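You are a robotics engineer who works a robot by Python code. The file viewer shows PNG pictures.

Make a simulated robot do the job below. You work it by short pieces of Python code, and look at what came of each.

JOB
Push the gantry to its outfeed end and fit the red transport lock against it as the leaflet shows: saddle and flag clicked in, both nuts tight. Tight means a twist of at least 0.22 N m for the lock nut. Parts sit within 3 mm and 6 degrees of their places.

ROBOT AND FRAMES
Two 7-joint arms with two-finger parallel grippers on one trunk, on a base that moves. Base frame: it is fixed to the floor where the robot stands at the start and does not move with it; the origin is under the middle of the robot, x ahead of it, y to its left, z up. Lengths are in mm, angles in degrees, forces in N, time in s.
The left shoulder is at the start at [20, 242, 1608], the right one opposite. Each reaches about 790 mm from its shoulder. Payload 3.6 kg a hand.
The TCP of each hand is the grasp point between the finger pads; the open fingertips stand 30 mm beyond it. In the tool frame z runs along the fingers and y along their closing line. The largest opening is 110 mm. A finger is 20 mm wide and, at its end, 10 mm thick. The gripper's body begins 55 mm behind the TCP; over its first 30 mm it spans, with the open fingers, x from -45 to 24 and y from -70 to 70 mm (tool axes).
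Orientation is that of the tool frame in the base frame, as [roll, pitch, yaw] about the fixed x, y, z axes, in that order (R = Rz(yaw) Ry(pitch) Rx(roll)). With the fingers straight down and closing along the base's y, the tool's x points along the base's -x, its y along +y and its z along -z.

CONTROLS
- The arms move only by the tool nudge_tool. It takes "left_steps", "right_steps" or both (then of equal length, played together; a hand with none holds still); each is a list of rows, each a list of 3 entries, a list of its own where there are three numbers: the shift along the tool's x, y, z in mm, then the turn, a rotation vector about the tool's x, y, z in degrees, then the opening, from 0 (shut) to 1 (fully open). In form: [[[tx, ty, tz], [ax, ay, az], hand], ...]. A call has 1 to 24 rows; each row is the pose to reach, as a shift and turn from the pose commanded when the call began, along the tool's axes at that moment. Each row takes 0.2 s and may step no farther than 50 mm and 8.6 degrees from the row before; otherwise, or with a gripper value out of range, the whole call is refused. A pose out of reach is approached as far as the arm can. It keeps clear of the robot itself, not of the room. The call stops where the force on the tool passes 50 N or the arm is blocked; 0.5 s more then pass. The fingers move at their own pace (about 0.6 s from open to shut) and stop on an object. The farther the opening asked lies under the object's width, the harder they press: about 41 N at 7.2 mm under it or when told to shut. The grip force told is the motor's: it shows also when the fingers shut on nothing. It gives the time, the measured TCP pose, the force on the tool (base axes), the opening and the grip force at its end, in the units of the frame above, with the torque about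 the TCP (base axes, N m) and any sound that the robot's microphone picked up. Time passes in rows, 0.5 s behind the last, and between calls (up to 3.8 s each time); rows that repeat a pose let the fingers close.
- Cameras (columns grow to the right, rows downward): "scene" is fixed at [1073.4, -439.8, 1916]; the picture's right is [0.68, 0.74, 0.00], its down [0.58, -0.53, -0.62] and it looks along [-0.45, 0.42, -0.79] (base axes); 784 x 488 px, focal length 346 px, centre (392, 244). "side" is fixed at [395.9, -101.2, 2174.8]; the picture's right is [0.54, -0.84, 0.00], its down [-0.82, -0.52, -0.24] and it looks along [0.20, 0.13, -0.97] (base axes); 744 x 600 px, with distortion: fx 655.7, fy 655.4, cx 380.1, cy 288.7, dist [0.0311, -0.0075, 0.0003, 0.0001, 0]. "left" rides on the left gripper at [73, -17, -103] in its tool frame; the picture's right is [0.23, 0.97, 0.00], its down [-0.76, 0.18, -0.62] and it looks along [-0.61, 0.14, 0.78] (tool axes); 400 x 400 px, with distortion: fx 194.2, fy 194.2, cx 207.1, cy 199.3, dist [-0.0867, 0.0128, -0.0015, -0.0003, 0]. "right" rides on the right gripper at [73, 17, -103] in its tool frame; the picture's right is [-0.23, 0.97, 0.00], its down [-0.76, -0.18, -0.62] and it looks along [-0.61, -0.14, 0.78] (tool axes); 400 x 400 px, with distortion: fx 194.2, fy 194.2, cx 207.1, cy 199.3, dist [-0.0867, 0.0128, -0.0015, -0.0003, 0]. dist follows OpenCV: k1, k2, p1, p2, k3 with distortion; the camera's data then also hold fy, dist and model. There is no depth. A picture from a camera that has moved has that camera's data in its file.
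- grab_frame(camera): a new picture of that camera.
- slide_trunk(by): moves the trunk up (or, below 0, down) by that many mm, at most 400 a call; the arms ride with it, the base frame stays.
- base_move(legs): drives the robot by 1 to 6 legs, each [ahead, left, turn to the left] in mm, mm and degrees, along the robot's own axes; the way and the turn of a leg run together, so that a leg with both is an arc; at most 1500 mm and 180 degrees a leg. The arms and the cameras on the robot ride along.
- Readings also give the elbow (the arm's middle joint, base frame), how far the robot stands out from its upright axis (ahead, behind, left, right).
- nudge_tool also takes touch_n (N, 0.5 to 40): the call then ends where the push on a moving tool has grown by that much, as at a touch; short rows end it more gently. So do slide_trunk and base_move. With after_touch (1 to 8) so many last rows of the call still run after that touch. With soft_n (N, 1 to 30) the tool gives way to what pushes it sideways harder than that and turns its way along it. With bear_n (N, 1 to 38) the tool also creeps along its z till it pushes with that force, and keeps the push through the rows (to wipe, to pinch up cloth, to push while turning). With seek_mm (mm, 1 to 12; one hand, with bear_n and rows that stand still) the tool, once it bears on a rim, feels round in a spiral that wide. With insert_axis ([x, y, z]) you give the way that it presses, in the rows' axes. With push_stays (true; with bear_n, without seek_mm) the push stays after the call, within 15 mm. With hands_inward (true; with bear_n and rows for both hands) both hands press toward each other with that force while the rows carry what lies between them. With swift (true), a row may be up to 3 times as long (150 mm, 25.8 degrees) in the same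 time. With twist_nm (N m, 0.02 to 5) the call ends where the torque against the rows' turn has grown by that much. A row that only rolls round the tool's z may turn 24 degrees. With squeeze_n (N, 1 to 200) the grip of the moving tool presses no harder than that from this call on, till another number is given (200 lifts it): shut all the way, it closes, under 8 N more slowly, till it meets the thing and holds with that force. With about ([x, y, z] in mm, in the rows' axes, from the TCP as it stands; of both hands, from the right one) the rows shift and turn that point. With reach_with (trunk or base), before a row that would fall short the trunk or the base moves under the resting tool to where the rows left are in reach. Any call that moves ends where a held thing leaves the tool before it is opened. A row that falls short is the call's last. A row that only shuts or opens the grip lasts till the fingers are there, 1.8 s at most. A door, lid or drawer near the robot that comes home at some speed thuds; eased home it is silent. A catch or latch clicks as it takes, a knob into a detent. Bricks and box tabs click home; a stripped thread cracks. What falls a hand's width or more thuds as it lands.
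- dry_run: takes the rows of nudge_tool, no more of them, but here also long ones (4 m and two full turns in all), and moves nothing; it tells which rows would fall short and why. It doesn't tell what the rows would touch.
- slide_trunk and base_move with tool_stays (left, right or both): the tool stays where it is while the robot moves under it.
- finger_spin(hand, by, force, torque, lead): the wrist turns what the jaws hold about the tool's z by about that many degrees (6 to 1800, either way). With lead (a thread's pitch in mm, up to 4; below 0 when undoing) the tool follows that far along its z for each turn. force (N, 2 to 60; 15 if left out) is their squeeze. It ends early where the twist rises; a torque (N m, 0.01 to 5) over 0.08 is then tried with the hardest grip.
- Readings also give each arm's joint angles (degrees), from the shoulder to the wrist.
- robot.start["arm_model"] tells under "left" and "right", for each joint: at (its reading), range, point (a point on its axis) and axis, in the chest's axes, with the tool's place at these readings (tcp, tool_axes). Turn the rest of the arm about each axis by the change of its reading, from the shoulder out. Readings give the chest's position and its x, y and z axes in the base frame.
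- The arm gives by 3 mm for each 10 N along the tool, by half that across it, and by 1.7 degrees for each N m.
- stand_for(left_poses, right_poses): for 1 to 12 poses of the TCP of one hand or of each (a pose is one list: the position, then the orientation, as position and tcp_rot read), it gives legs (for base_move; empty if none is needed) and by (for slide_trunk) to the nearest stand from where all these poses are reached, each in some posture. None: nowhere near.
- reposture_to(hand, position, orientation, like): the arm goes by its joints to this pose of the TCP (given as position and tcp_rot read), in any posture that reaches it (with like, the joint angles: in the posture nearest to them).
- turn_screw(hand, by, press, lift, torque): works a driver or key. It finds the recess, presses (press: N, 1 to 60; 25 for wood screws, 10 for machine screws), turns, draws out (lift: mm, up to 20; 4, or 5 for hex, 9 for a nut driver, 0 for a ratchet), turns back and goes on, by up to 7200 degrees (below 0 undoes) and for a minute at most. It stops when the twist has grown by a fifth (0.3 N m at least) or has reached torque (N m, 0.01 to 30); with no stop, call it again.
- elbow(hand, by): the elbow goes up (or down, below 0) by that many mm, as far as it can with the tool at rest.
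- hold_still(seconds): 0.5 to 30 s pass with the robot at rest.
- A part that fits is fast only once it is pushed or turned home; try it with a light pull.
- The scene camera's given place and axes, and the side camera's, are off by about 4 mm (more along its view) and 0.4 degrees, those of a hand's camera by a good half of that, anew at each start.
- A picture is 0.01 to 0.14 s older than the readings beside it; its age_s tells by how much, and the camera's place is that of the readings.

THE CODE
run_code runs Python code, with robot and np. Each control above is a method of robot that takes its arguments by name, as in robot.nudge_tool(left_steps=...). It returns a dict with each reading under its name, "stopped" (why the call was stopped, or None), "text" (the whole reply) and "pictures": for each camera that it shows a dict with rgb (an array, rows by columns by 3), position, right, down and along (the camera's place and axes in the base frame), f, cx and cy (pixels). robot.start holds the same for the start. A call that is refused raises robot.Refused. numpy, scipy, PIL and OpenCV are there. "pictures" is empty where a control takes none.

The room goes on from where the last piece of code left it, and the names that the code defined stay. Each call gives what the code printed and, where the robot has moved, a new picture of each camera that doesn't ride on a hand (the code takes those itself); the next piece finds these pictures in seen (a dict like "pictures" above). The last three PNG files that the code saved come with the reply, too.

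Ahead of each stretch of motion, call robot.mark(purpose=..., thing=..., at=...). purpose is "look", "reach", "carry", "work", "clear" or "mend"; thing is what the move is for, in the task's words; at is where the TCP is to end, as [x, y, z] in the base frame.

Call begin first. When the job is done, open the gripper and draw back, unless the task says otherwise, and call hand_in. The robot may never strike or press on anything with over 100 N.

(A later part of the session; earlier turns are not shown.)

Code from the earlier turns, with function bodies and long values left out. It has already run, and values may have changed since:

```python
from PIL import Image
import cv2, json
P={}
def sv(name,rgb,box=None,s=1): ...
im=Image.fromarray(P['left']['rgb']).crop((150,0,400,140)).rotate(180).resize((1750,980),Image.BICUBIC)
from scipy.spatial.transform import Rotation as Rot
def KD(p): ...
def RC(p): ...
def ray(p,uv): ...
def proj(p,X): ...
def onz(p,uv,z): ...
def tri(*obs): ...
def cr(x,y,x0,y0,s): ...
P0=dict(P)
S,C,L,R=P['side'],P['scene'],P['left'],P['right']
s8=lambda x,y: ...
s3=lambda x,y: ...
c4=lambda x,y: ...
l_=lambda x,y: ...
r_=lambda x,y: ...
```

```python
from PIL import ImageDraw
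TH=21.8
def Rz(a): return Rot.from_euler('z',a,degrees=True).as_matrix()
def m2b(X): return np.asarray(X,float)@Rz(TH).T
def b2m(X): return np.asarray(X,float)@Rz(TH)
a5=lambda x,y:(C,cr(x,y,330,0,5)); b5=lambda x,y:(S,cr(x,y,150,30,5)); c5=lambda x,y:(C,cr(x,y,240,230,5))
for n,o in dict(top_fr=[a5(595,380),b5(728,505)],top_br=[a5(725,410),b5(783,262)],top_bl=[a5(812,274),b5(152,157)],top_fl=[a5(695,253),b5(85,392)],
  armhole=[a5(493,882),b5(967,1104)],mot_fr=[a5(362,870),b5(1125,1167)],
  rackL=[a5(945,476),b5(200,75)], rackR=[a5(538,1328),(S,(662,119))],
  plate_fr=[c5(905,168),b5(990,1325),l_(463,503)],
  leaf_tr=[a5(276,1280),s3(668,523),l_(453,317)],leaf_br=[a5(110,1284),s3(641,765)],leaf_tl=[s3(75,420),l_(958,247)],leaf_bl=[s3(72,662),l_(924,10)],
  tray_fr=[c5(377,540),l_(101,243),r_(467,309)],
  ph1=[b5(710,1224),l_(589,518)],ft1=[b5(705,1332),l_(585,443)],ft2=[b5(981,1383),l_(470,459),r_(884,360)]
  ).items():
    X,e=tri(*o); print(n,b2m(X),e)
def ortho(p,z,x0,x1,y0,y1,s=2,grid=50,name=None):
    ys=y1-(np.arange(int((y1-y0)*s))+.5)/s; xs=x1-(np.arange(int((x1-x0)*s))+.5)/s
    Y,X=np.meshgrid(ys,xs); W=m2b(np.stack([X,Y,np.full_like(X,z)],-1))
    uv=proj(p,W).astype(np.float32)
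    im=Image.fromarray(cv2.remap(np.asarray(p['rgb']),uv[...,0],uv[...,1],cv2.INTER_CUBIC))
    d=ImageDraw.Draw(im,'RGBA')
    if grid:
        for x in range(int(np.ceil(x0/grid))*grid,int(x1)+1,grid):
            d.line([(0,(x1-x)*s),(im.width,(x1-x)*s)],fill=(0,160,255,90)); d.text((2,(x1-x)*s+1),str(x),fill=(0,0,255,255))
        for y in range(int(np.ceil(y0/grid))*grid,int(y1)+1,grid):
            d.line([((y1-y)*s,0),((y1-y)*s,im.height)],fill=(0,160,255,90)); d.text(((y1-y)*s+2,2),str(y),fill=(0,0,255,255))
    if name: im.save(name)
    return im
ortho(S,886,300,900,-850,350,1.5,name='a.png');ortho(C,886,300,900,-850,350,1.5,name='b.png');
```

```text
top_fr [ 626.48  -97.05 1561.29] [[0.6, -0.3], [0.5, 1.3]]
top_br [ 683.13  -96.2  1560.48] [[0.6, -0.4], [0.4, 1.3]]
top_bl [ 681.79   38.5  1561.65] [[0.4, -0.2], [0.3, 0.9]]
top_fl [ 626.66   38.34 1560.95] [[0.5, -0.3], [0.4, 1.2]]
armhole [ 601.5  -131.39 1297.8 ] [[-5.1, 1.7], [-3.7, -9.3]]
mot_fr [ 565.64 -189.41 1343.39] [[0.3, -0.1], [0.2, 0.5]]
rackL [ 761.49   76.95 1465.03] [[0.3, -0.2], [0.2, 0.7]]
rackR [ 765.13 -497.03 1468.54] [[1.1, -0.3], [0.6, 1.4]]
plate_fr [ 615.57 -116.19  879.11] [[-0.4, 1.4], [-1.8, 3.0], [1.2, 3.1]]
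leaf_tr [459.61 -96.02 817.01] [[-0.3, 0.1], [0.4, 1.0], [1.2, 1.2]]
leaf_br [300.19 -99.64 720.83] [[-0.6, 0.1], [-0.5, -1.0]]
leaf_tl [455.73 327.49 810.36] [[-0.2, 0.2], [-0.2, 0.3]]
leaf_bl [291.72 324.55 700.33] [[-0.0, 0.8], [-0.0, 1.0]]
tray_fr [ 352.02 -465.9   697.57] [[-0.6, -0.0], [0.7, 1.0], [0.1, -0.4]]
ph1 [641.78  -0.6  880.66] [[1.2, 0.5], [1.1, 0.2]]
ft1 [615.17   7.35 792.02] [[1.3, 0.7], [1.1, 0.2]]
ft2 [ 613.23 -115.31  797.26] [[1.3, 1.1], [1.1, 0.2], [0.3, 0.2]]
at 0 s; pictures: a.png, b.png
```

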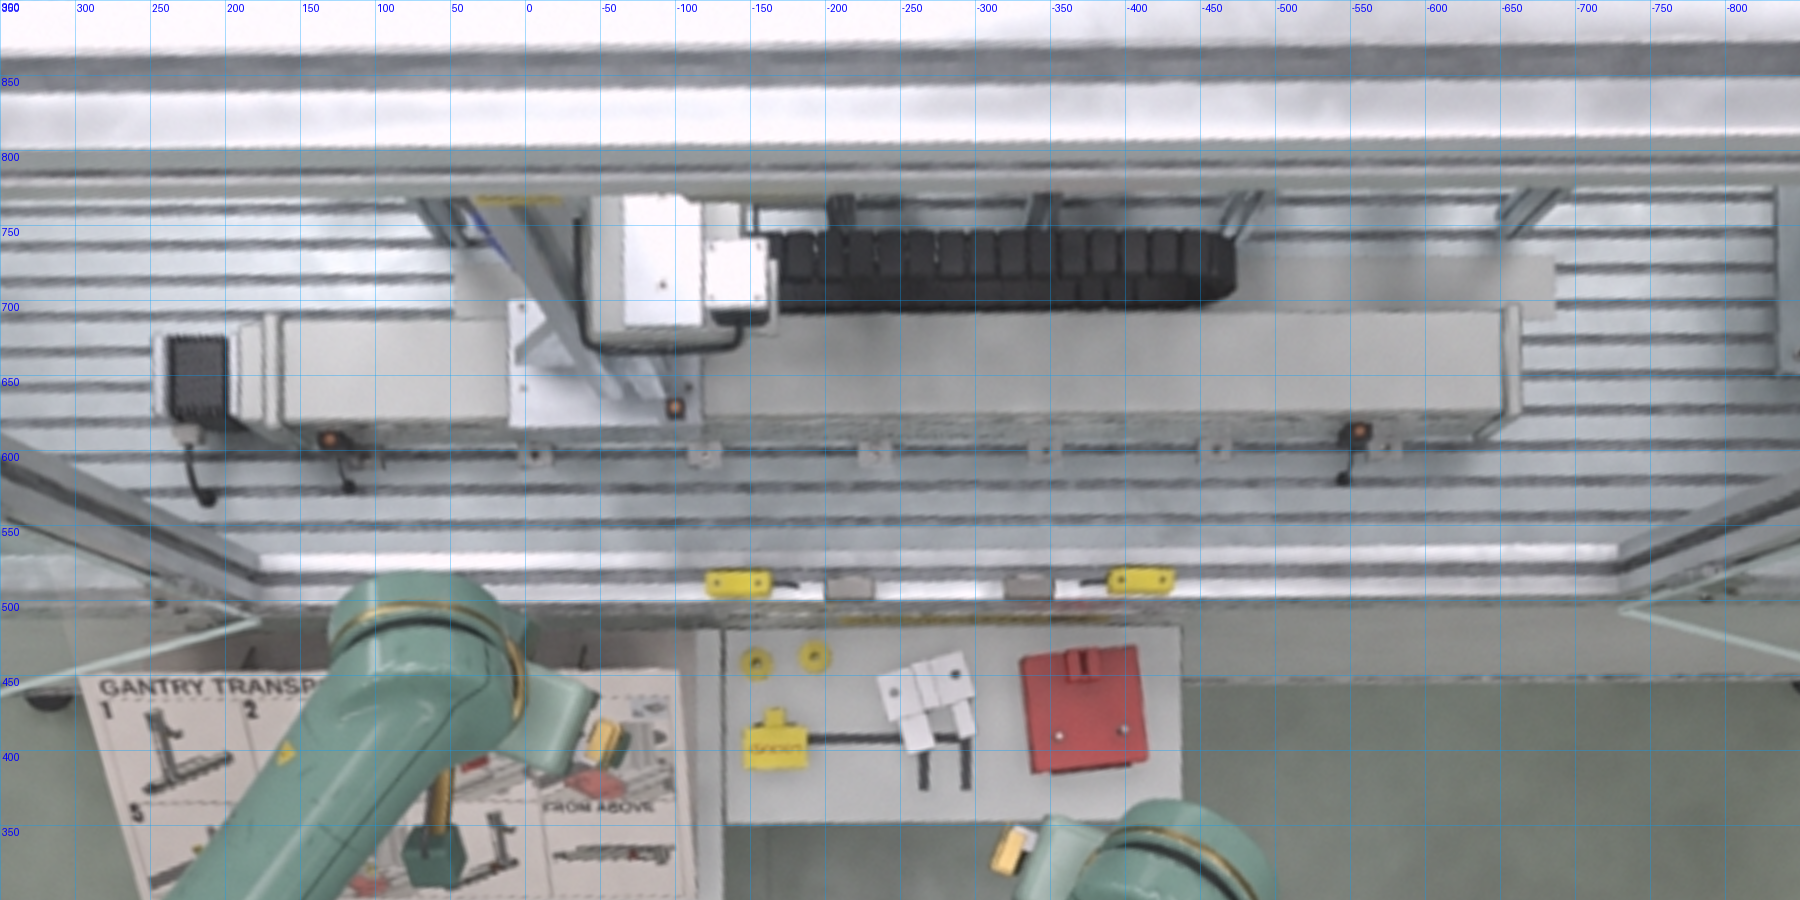

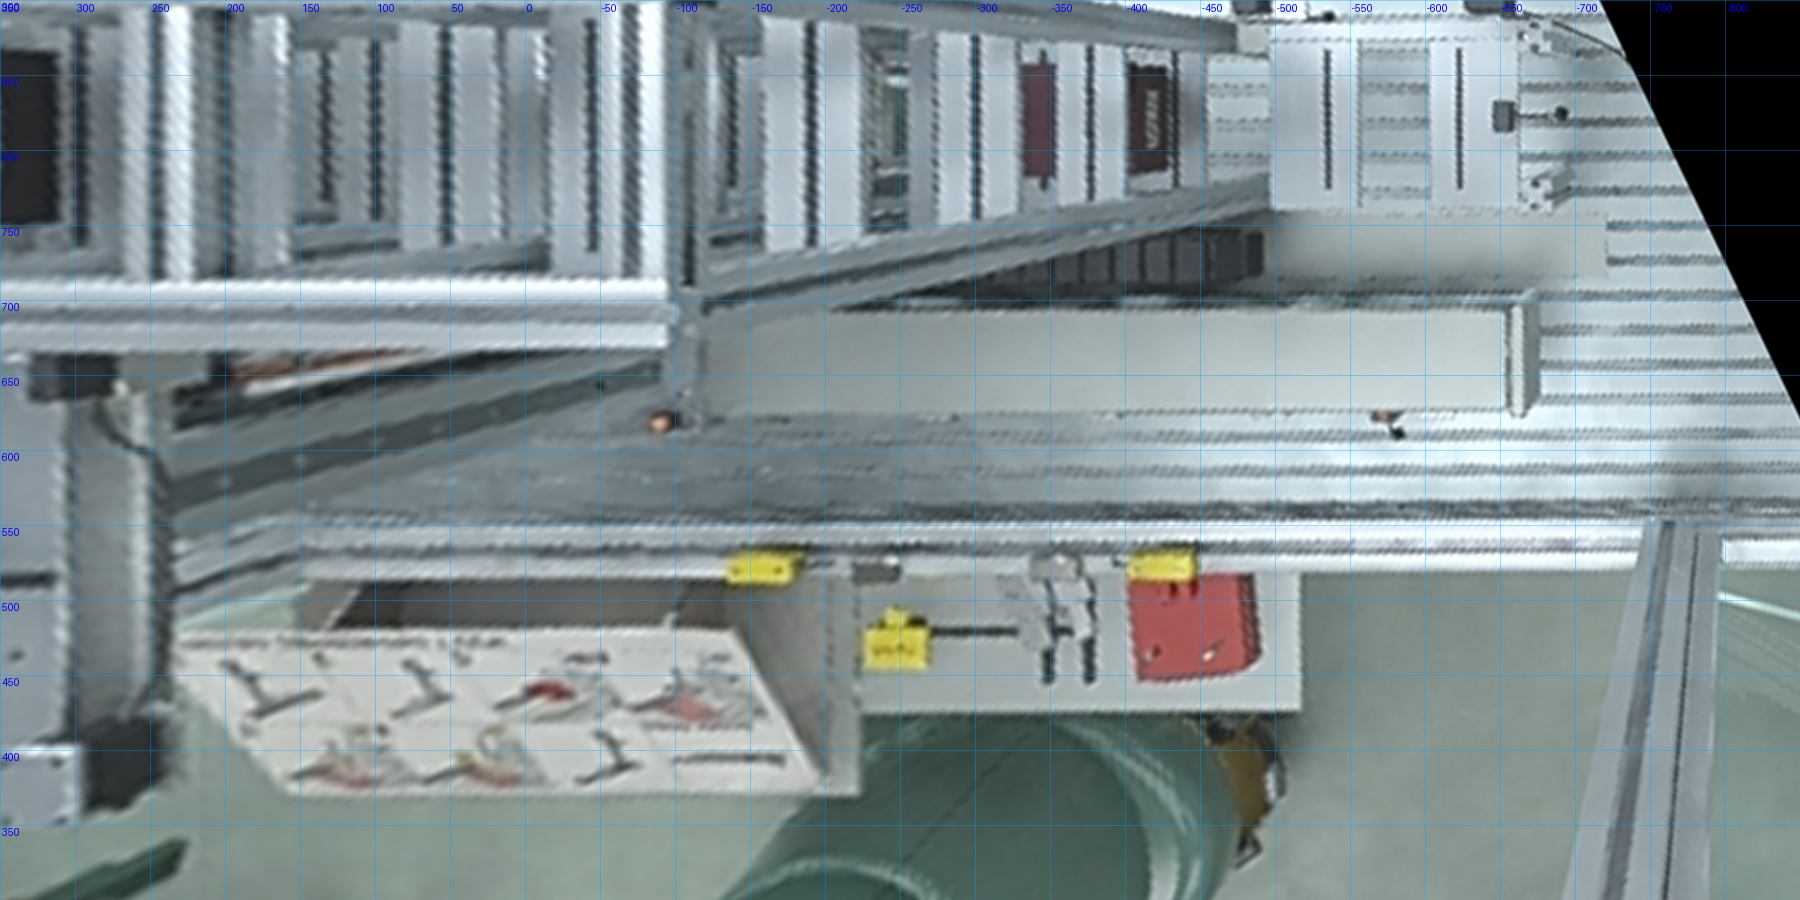

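```python
TH=22.2
LOG=[];PICS={}
ST=dict(robot.start)
def upd(r,show=True,h=None):
    global ST
    ST={**ST,**{k:v for k,v in r.items() if k!='pictures'}}
    LOG.append({k:v for k,v in r.items() if k!='pictures'})
    if show: print(r['text'])
    return r
def pose(h): return np.array(ST[h+'_position'],float),Rot.from_euler('xyz',ST[h+'_tcp_rot'],degrees=True).as_matrix()
def snap(cam,name):
    r=robot.grab_frame(camera=cam); p=dict(r['pictures'][cam]); p['cam']=cam
    if cam in('left','right'): p['tcp'],p['R']=pose(cam); p['w']=ST[cam+'_gripper_width']
    PICS[name]=p; return p
for c in P0:
    p=dict(P0[c]);p['cam']=c
    if c in('left','right'): p['tcp'],p['R']=pose(c); p['w']=110
    PICS[c+'0']=p
robot.mark(purpose='look',thing='leaflet',at=[395,119,925])
r=upd(robot.slide_trunk(by=-200))
a=snap('left','L1');b=snap('right','R1')
Image.fromarray(a['rgb']).crop((0,0,400,260)).rotate(180).resize((1600,1040),Image.BICUBIC).save('l.png')
Image.fromarray(b['rgb']).crop((0,0,400,260)).rotate(180).resize((1600,1040),Image.BICUBIC).save('r.png')
```

```text
clock: 3.0
left_position: [393.8, 120.2, 925.5]
left_tcp_rot: [179.9, 0.0, 179.9]
left_contact_force: [-0.7, -0.2, -0.3]
left_moment: [0.03, 0.02, -0.02]
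left_gripper_width: 110.2
left_gripper_force: 0.0
left_joint angles: [12.6, -5.8, -15.9, 84.5, 38.4, -119.7, 57.2]
left_elbow: [119.0, 200.8, 1109.7]
right_position: [419.9, -223.2, 956.6]
right_tcp_rot: [179.9, 0.1, -179.9]
right_contact_force: [0.0, 0.3, -0.2]
right_moment: [0.02, -0.05, 0.01]
right_gripper_width: 109.9
right_gripper_force: 0.0
right_joint angles: [41.3, 37.2, -65.5, 88.5, 81.2, -96.2, 75.1]
right_elbow: [206.4, -411.8, 1210.4]
trunk travel left (down, up): [-521.0, 242.0]
robot x, y, heading: [-2.6, -1.8, 0.0]
stands out: [472.0, 302.0, 300.0, 486.0]
chest position: [7.9, -0.1, 1408.3]
chest axes: [[0.9998, 0.0, -0.0217], [0.0, 1.0, 0.0], [0.0217, 0.0, 0.9998]]
at 3 s; pictures: scene, side, l.png, r.png
```

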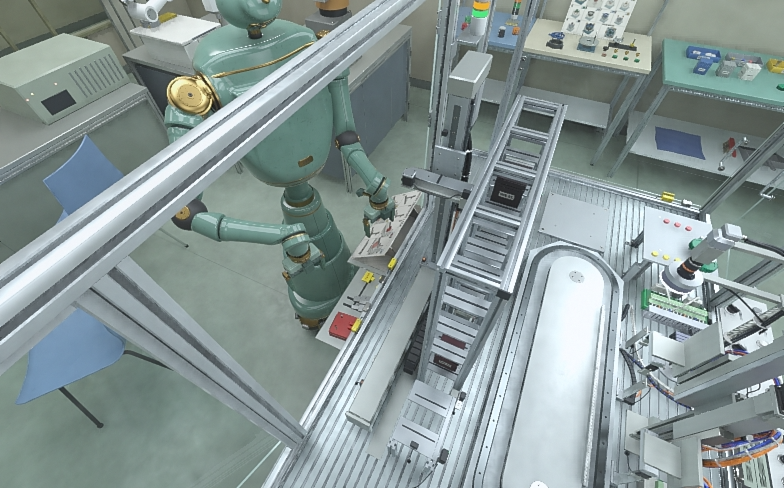

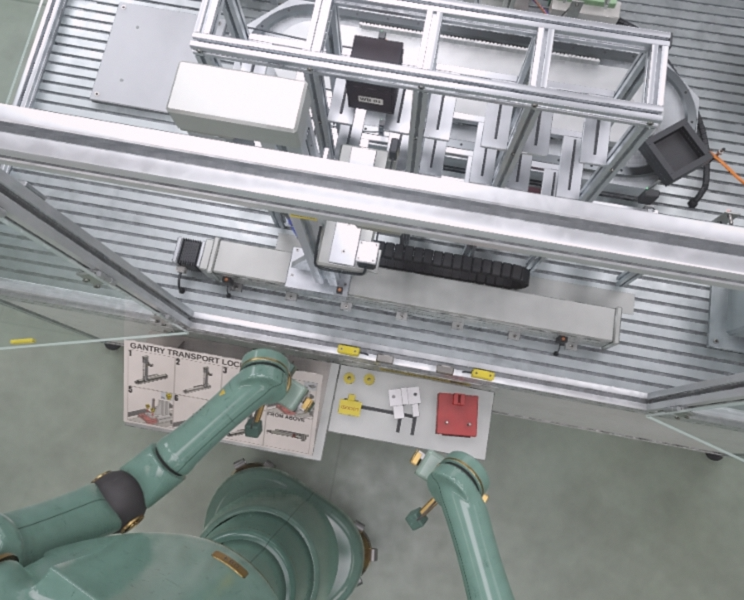

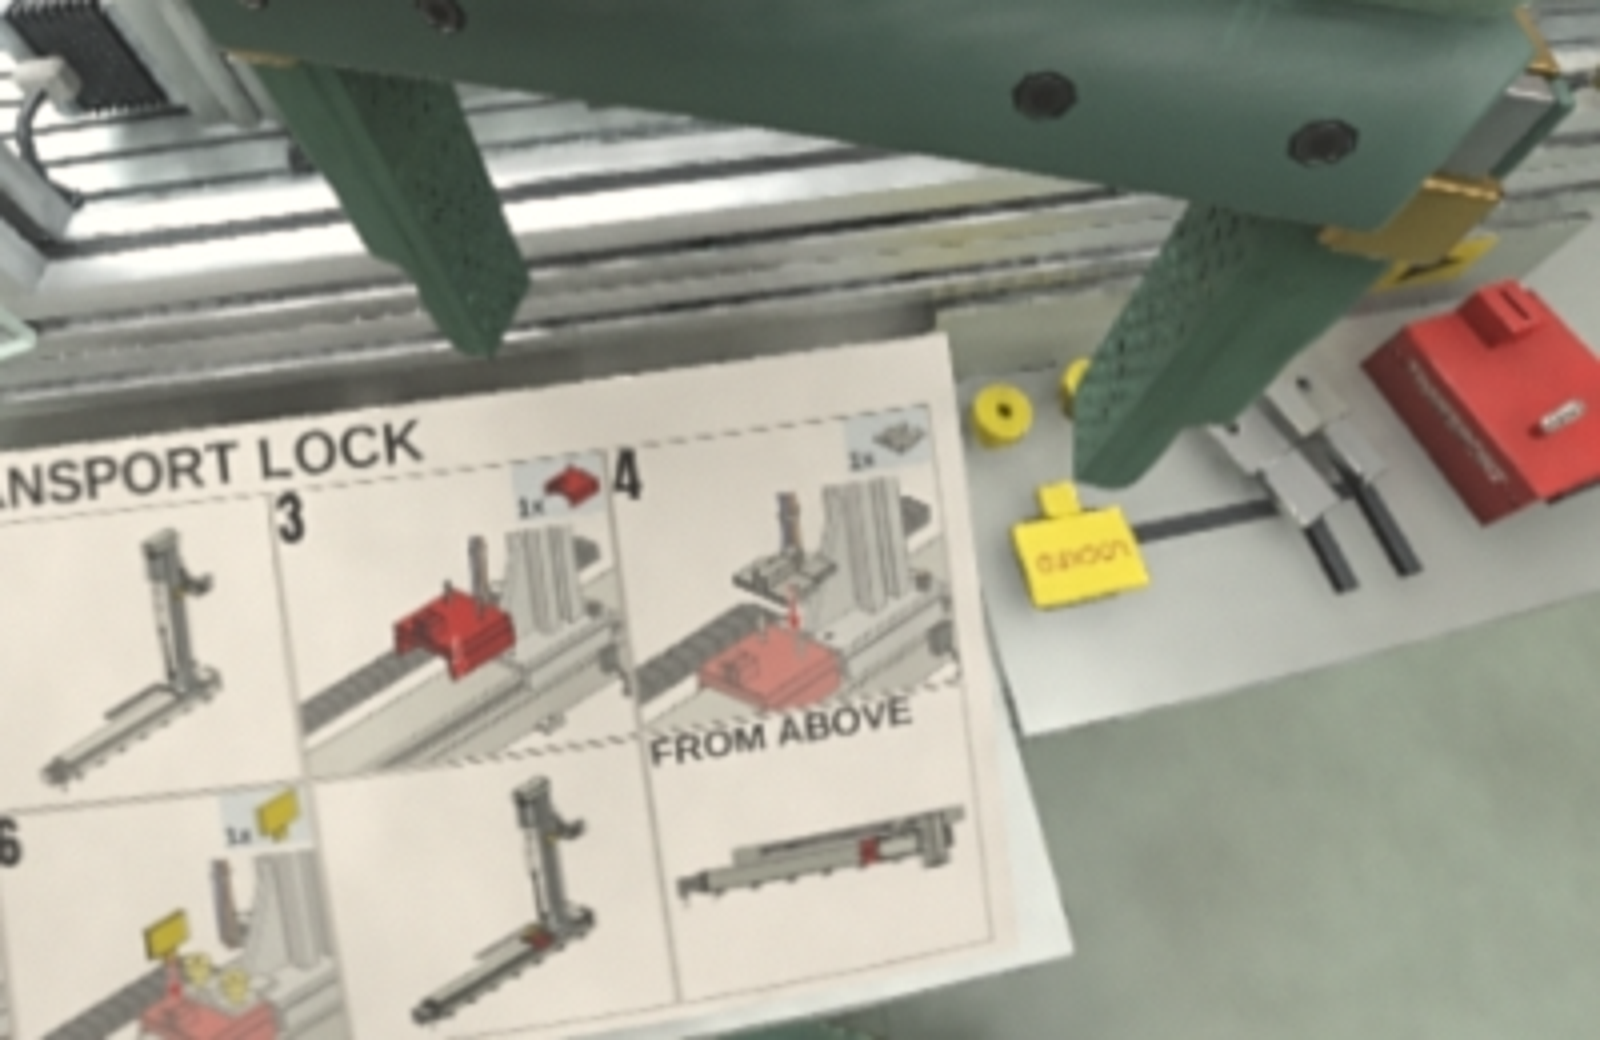

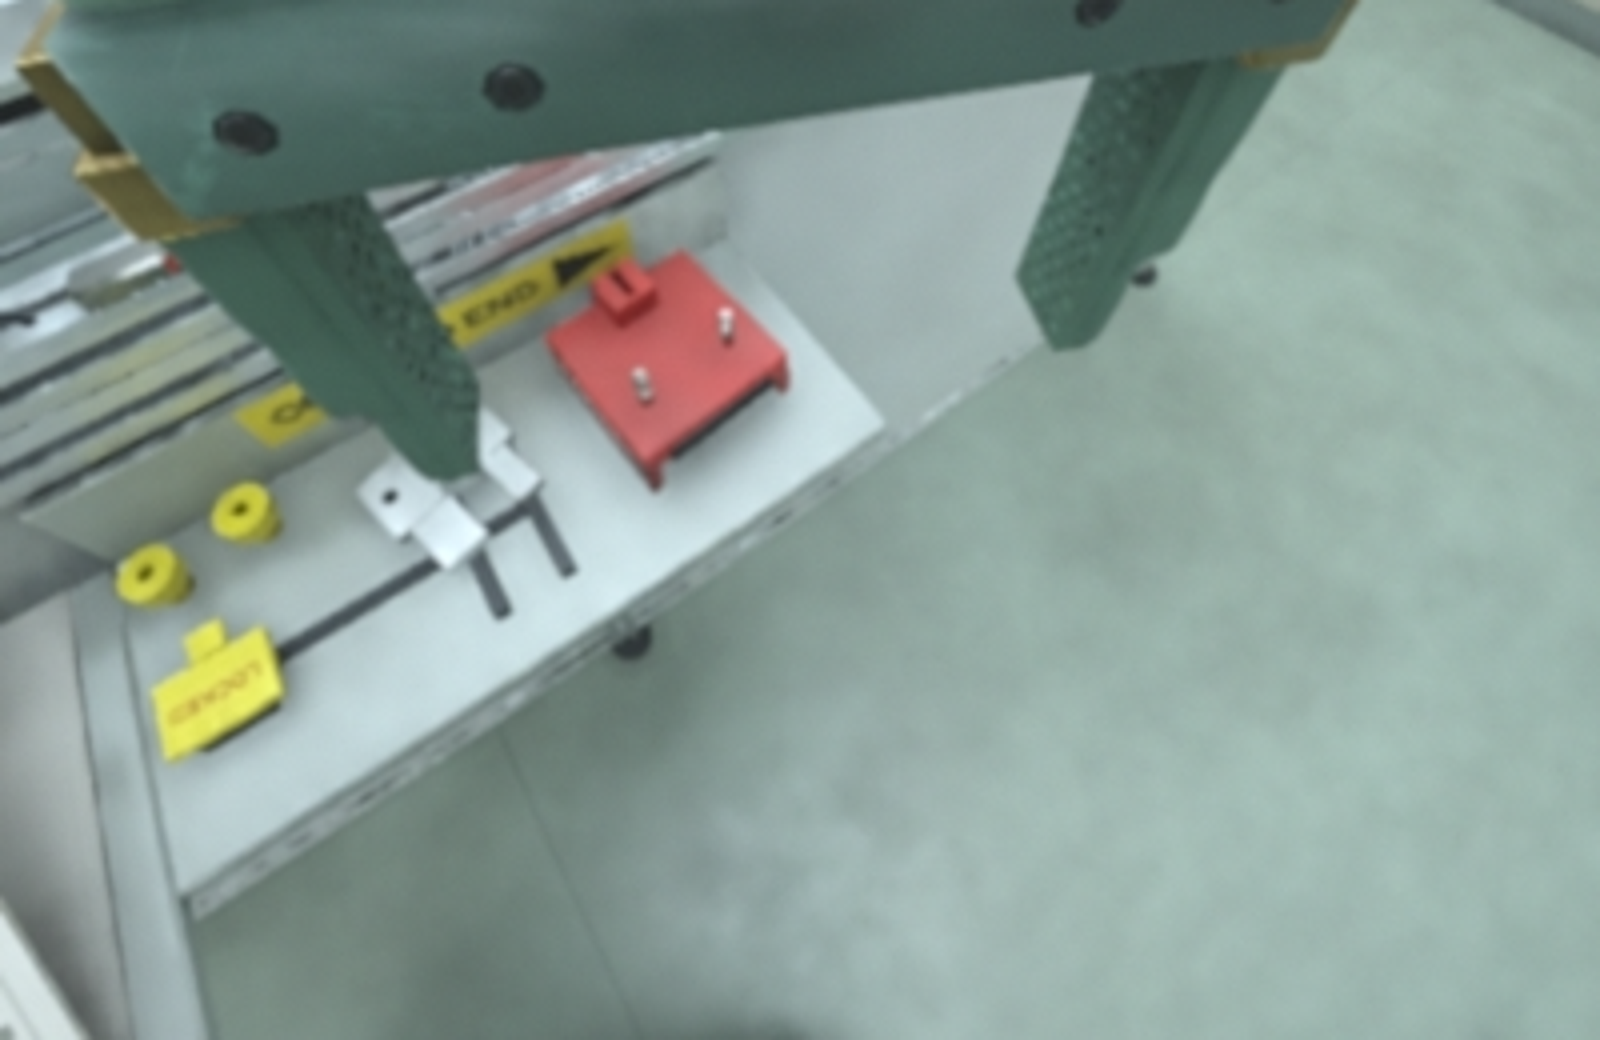

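```python
def snap(cam,name,n=6):
    ims=[]
    for i in range(n):
        r=robot.grab_frame(camera=cam); ims.append(r['pictures'][cam]['rgb'].astype(np.float32))
    p=dict(r['pictures'][cam]); p['cam']=cam; p['sd']=float(np.std(ims,axis=0).mean())
    p['rgb']=np.clip(np.mean(ims,0)+.5,0,255).astype(np.uint8)
    if cam in('left','right'): p['tcp'],p['R']=pose(cam); p['w']=ST[cam+'_gripper_width']
    PICS[name]=p; return p
for c,n in [('left','L1'),('right','R1'),('side','S1'),('scene','C1')]:
    p=snap(c,n); print(n,p['sd'])
for n in ['left0','L1','right0','R1']:
    p=PICS[n]; print(n,p['R'].T@(p['position']-p['tcp']),Rot.from_matrix(p['R'].T@RC(p)).as_rotvec(degrees=True))
Image.fromarray(PICS['L1']['rgb']).crop((150,60,340,170)).rotate(180).resize((1900,1100),Image.LANCZOS).save('a.png')
Image.fromarray(PICS['L1']['rgb']).crop((140,0,400,80)).rotate(180).resize((1820,560),Image.LANCZOS).save('b.png')
sv('c.png',PICS['S1']['rgb'],(120,335,250,440),s=10)
```

```text
L1 3.7590250968933105
R1 10.102524757385254
S1 0.6527599096298218
C1 0.6607668399810791
left0 [  74.87  -17.25 -101.53] [-32.45 -25.74  73.7 ]
L1 [  73.57  -17.55 -103.23] [-32.43 -25.81  73.59]
right0 [  71.79   18.11 -103.09] [-27.21 -34.68  98.67]
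R1 [  72.59   17.11 -102.9 ] [-27.18 -34.68  98.76]
at 3 s; pictures: a.png, b.png, c.png
```

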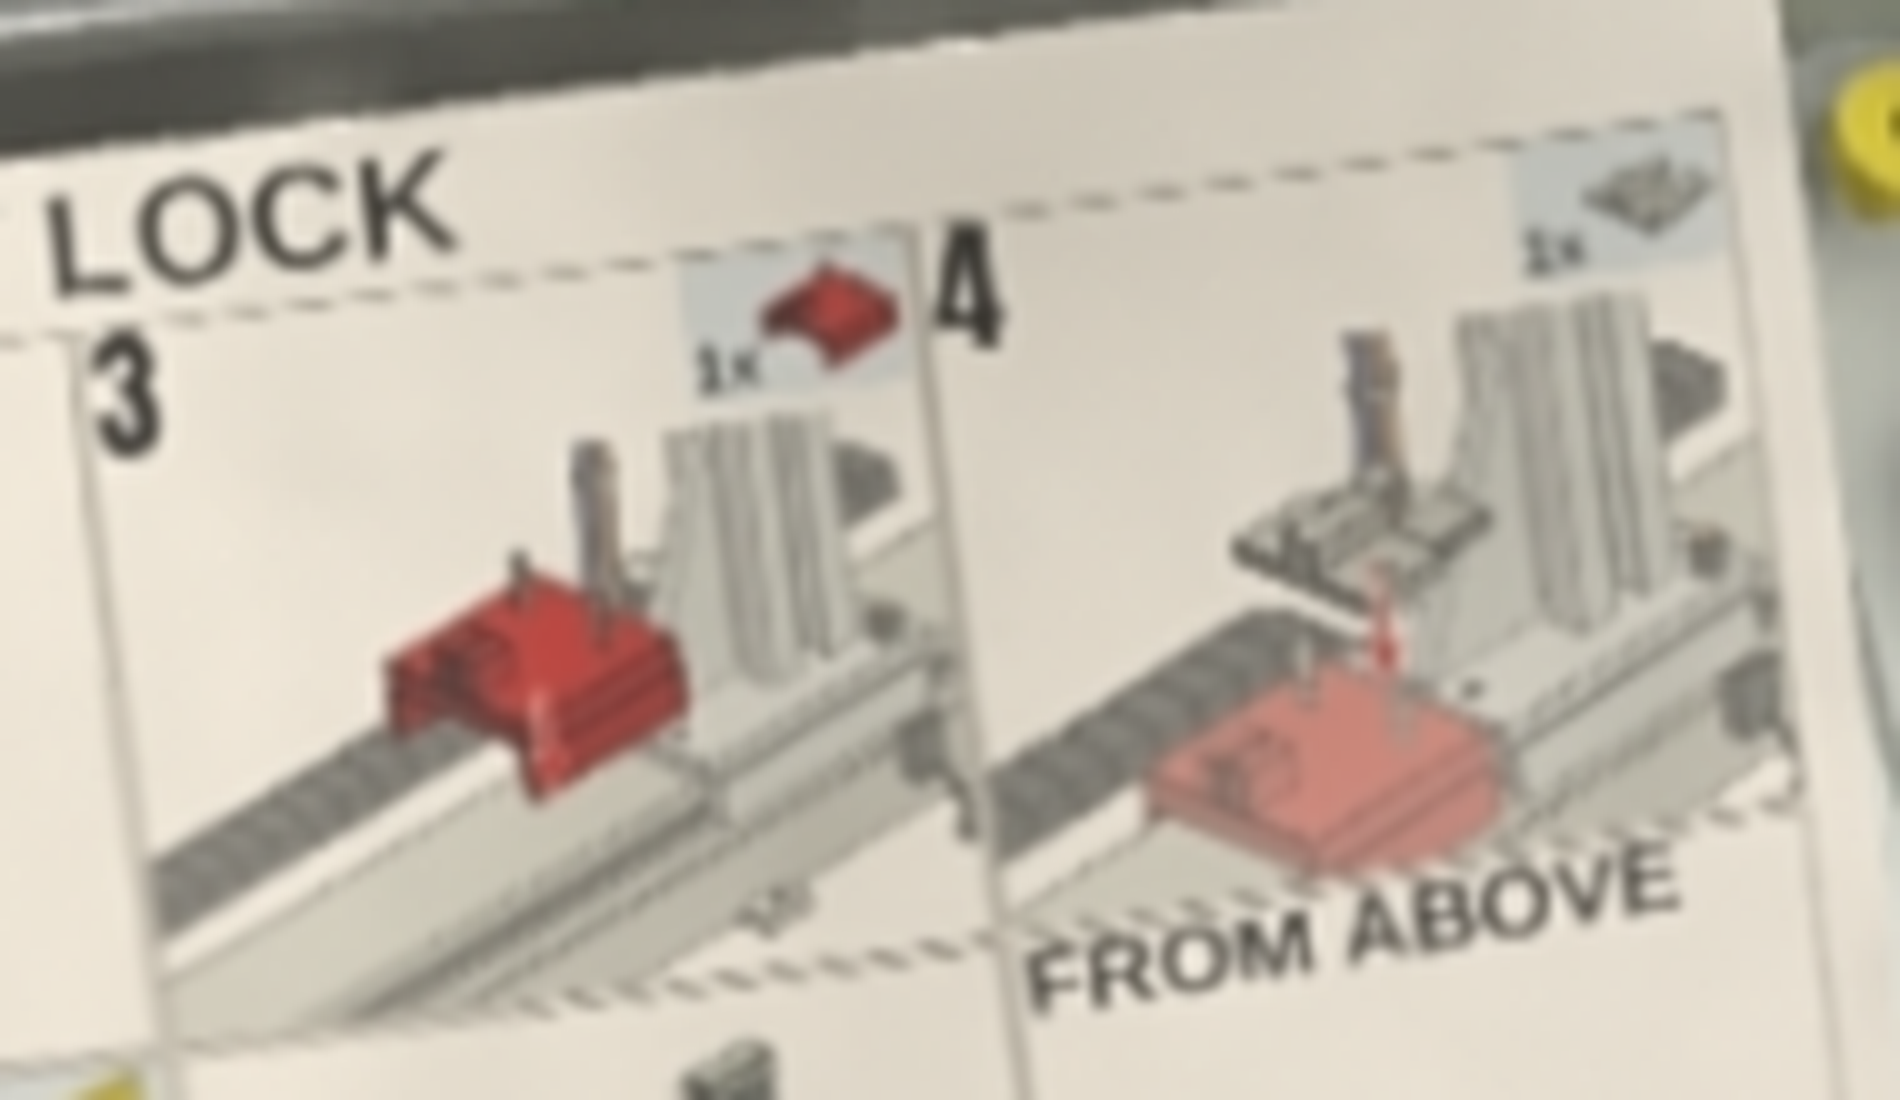

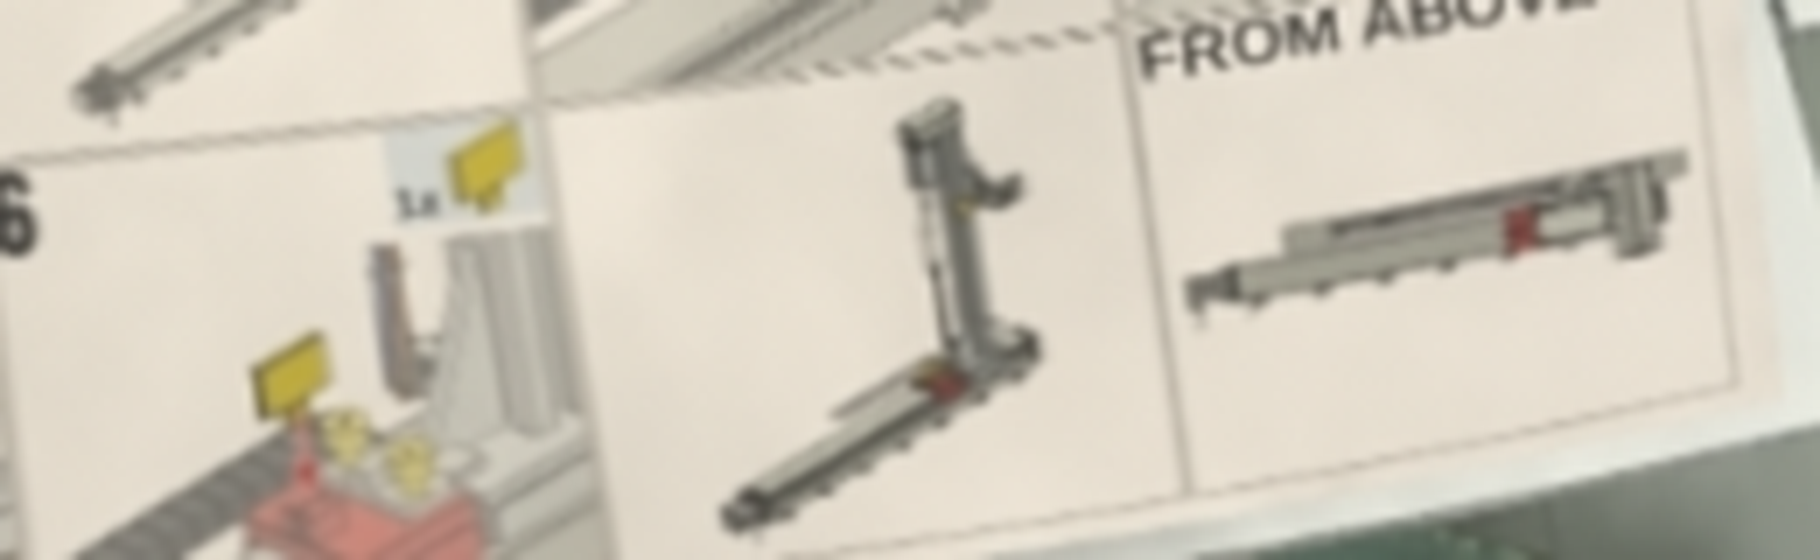

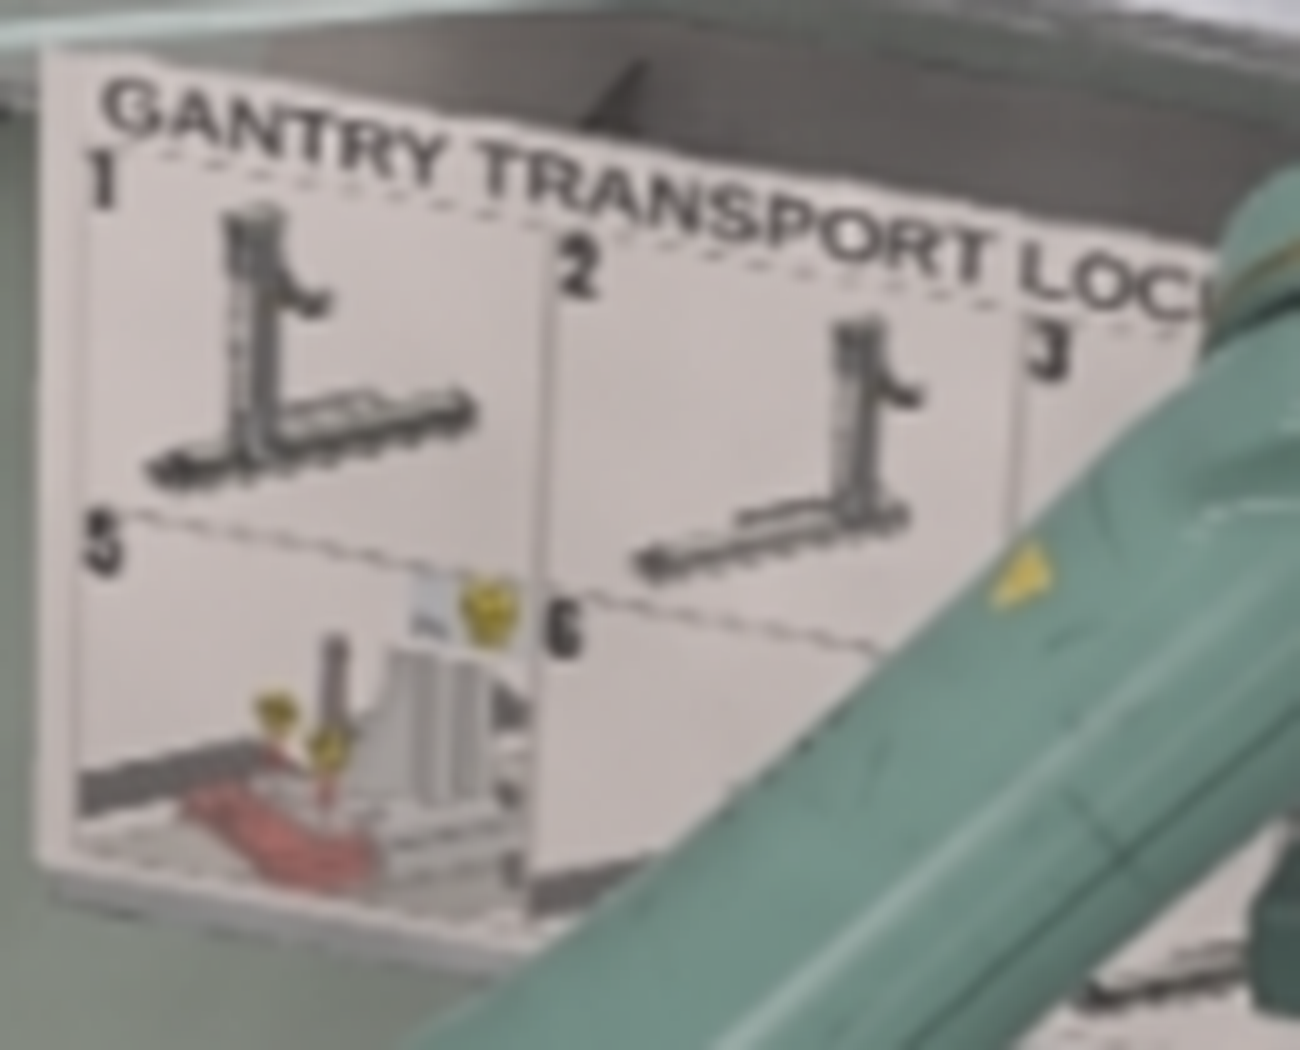

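```python
def zoom(n,box,s,name,rot=False,pts=None,lines=None,gain=1):
    p=PICS[n] if isinstance(n,str) else n
    im=Image.fromarray(np.clip(p['rgb']*float(gain),0,255).astype(np.uint8)).crop(box); im=im.resize((im.width*s,im.height*s),Image.BICUBIC)
    d=ImageDraw.Draw(im,'RGBA')
    f=lambda uv:((uv[0]-box[0]+.5)*s-.5,(uv[1]-box[1]+.5)*s-.5)
    for x in range((box[0]//10+1)*10,box[2],10):
        X=f((x,0))[0]; d.line([(X,0),(X,8)],fill='blue'); d.text((X+2,8),str(x),fill='blue')
        for y in range((box[1]//10+1)*10,box[3],10):
            Y=f((0,y))[1]; d.ellipse([X-1,Y-1,X+1,Y+1],fill=(0,0,255,140))
    for y in range((box[1]//10+1)*10,box[3],10):
        Y=f((0,y))[1]; d.line([(0,Y),(8,Y)],fill='blue'); d.text((10,Y-5),str(y),fill='blue')
    if pts is not None:
        for uv in proj(p,m2b(pts)):
            X,Y=f(uv); d.ellipse([X-3,Y-3,X+3,Y+3],outline=(0,255,0,255))
    for l in (lines or []):
        l=np.asarray(l,float); q=np.concatenate([np.linspace(l[i],l[i+1],8) for i in range(len(l)-1)])
        uv=proj(p,m2b(q)); uv=uv[(uv[:,0]>-300)&(uv[:,0]<1100)&(uv[:,1]>-300)&(uv[:,1]<900)]
        if len(uv)>1: d.line([f(u) for u in uv],fill=(0,255,255,200),width=1)
    if name: im.save(name)
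    return im
zoom('R1',(190,125,280,205),14,'a.png');zoom('R1',(245,60,385,175),11,'b.png');zoom('L1',(0,100,170,200),10,'c.png');
for n in ['left0','L1','right0','R1']: print(n,PICS[n]['position'],PICS[n]['tcp'])
```

```text
left0 [ 320.5  102.  1227. ] [ 395.4  119.3 1125.5]
L1 [ 320.2  102.6 1028.7] [393.8 120.2 925.5]
right0 [ 347.5 -205.9 1257.2] [ 419.5 -223.7 1154.2]
R1 [ 347.1 -206.4 1059.4] [ 419.9 -223.2  956.6]
at 3 s; pictures: a.png, b.png, c.png
```

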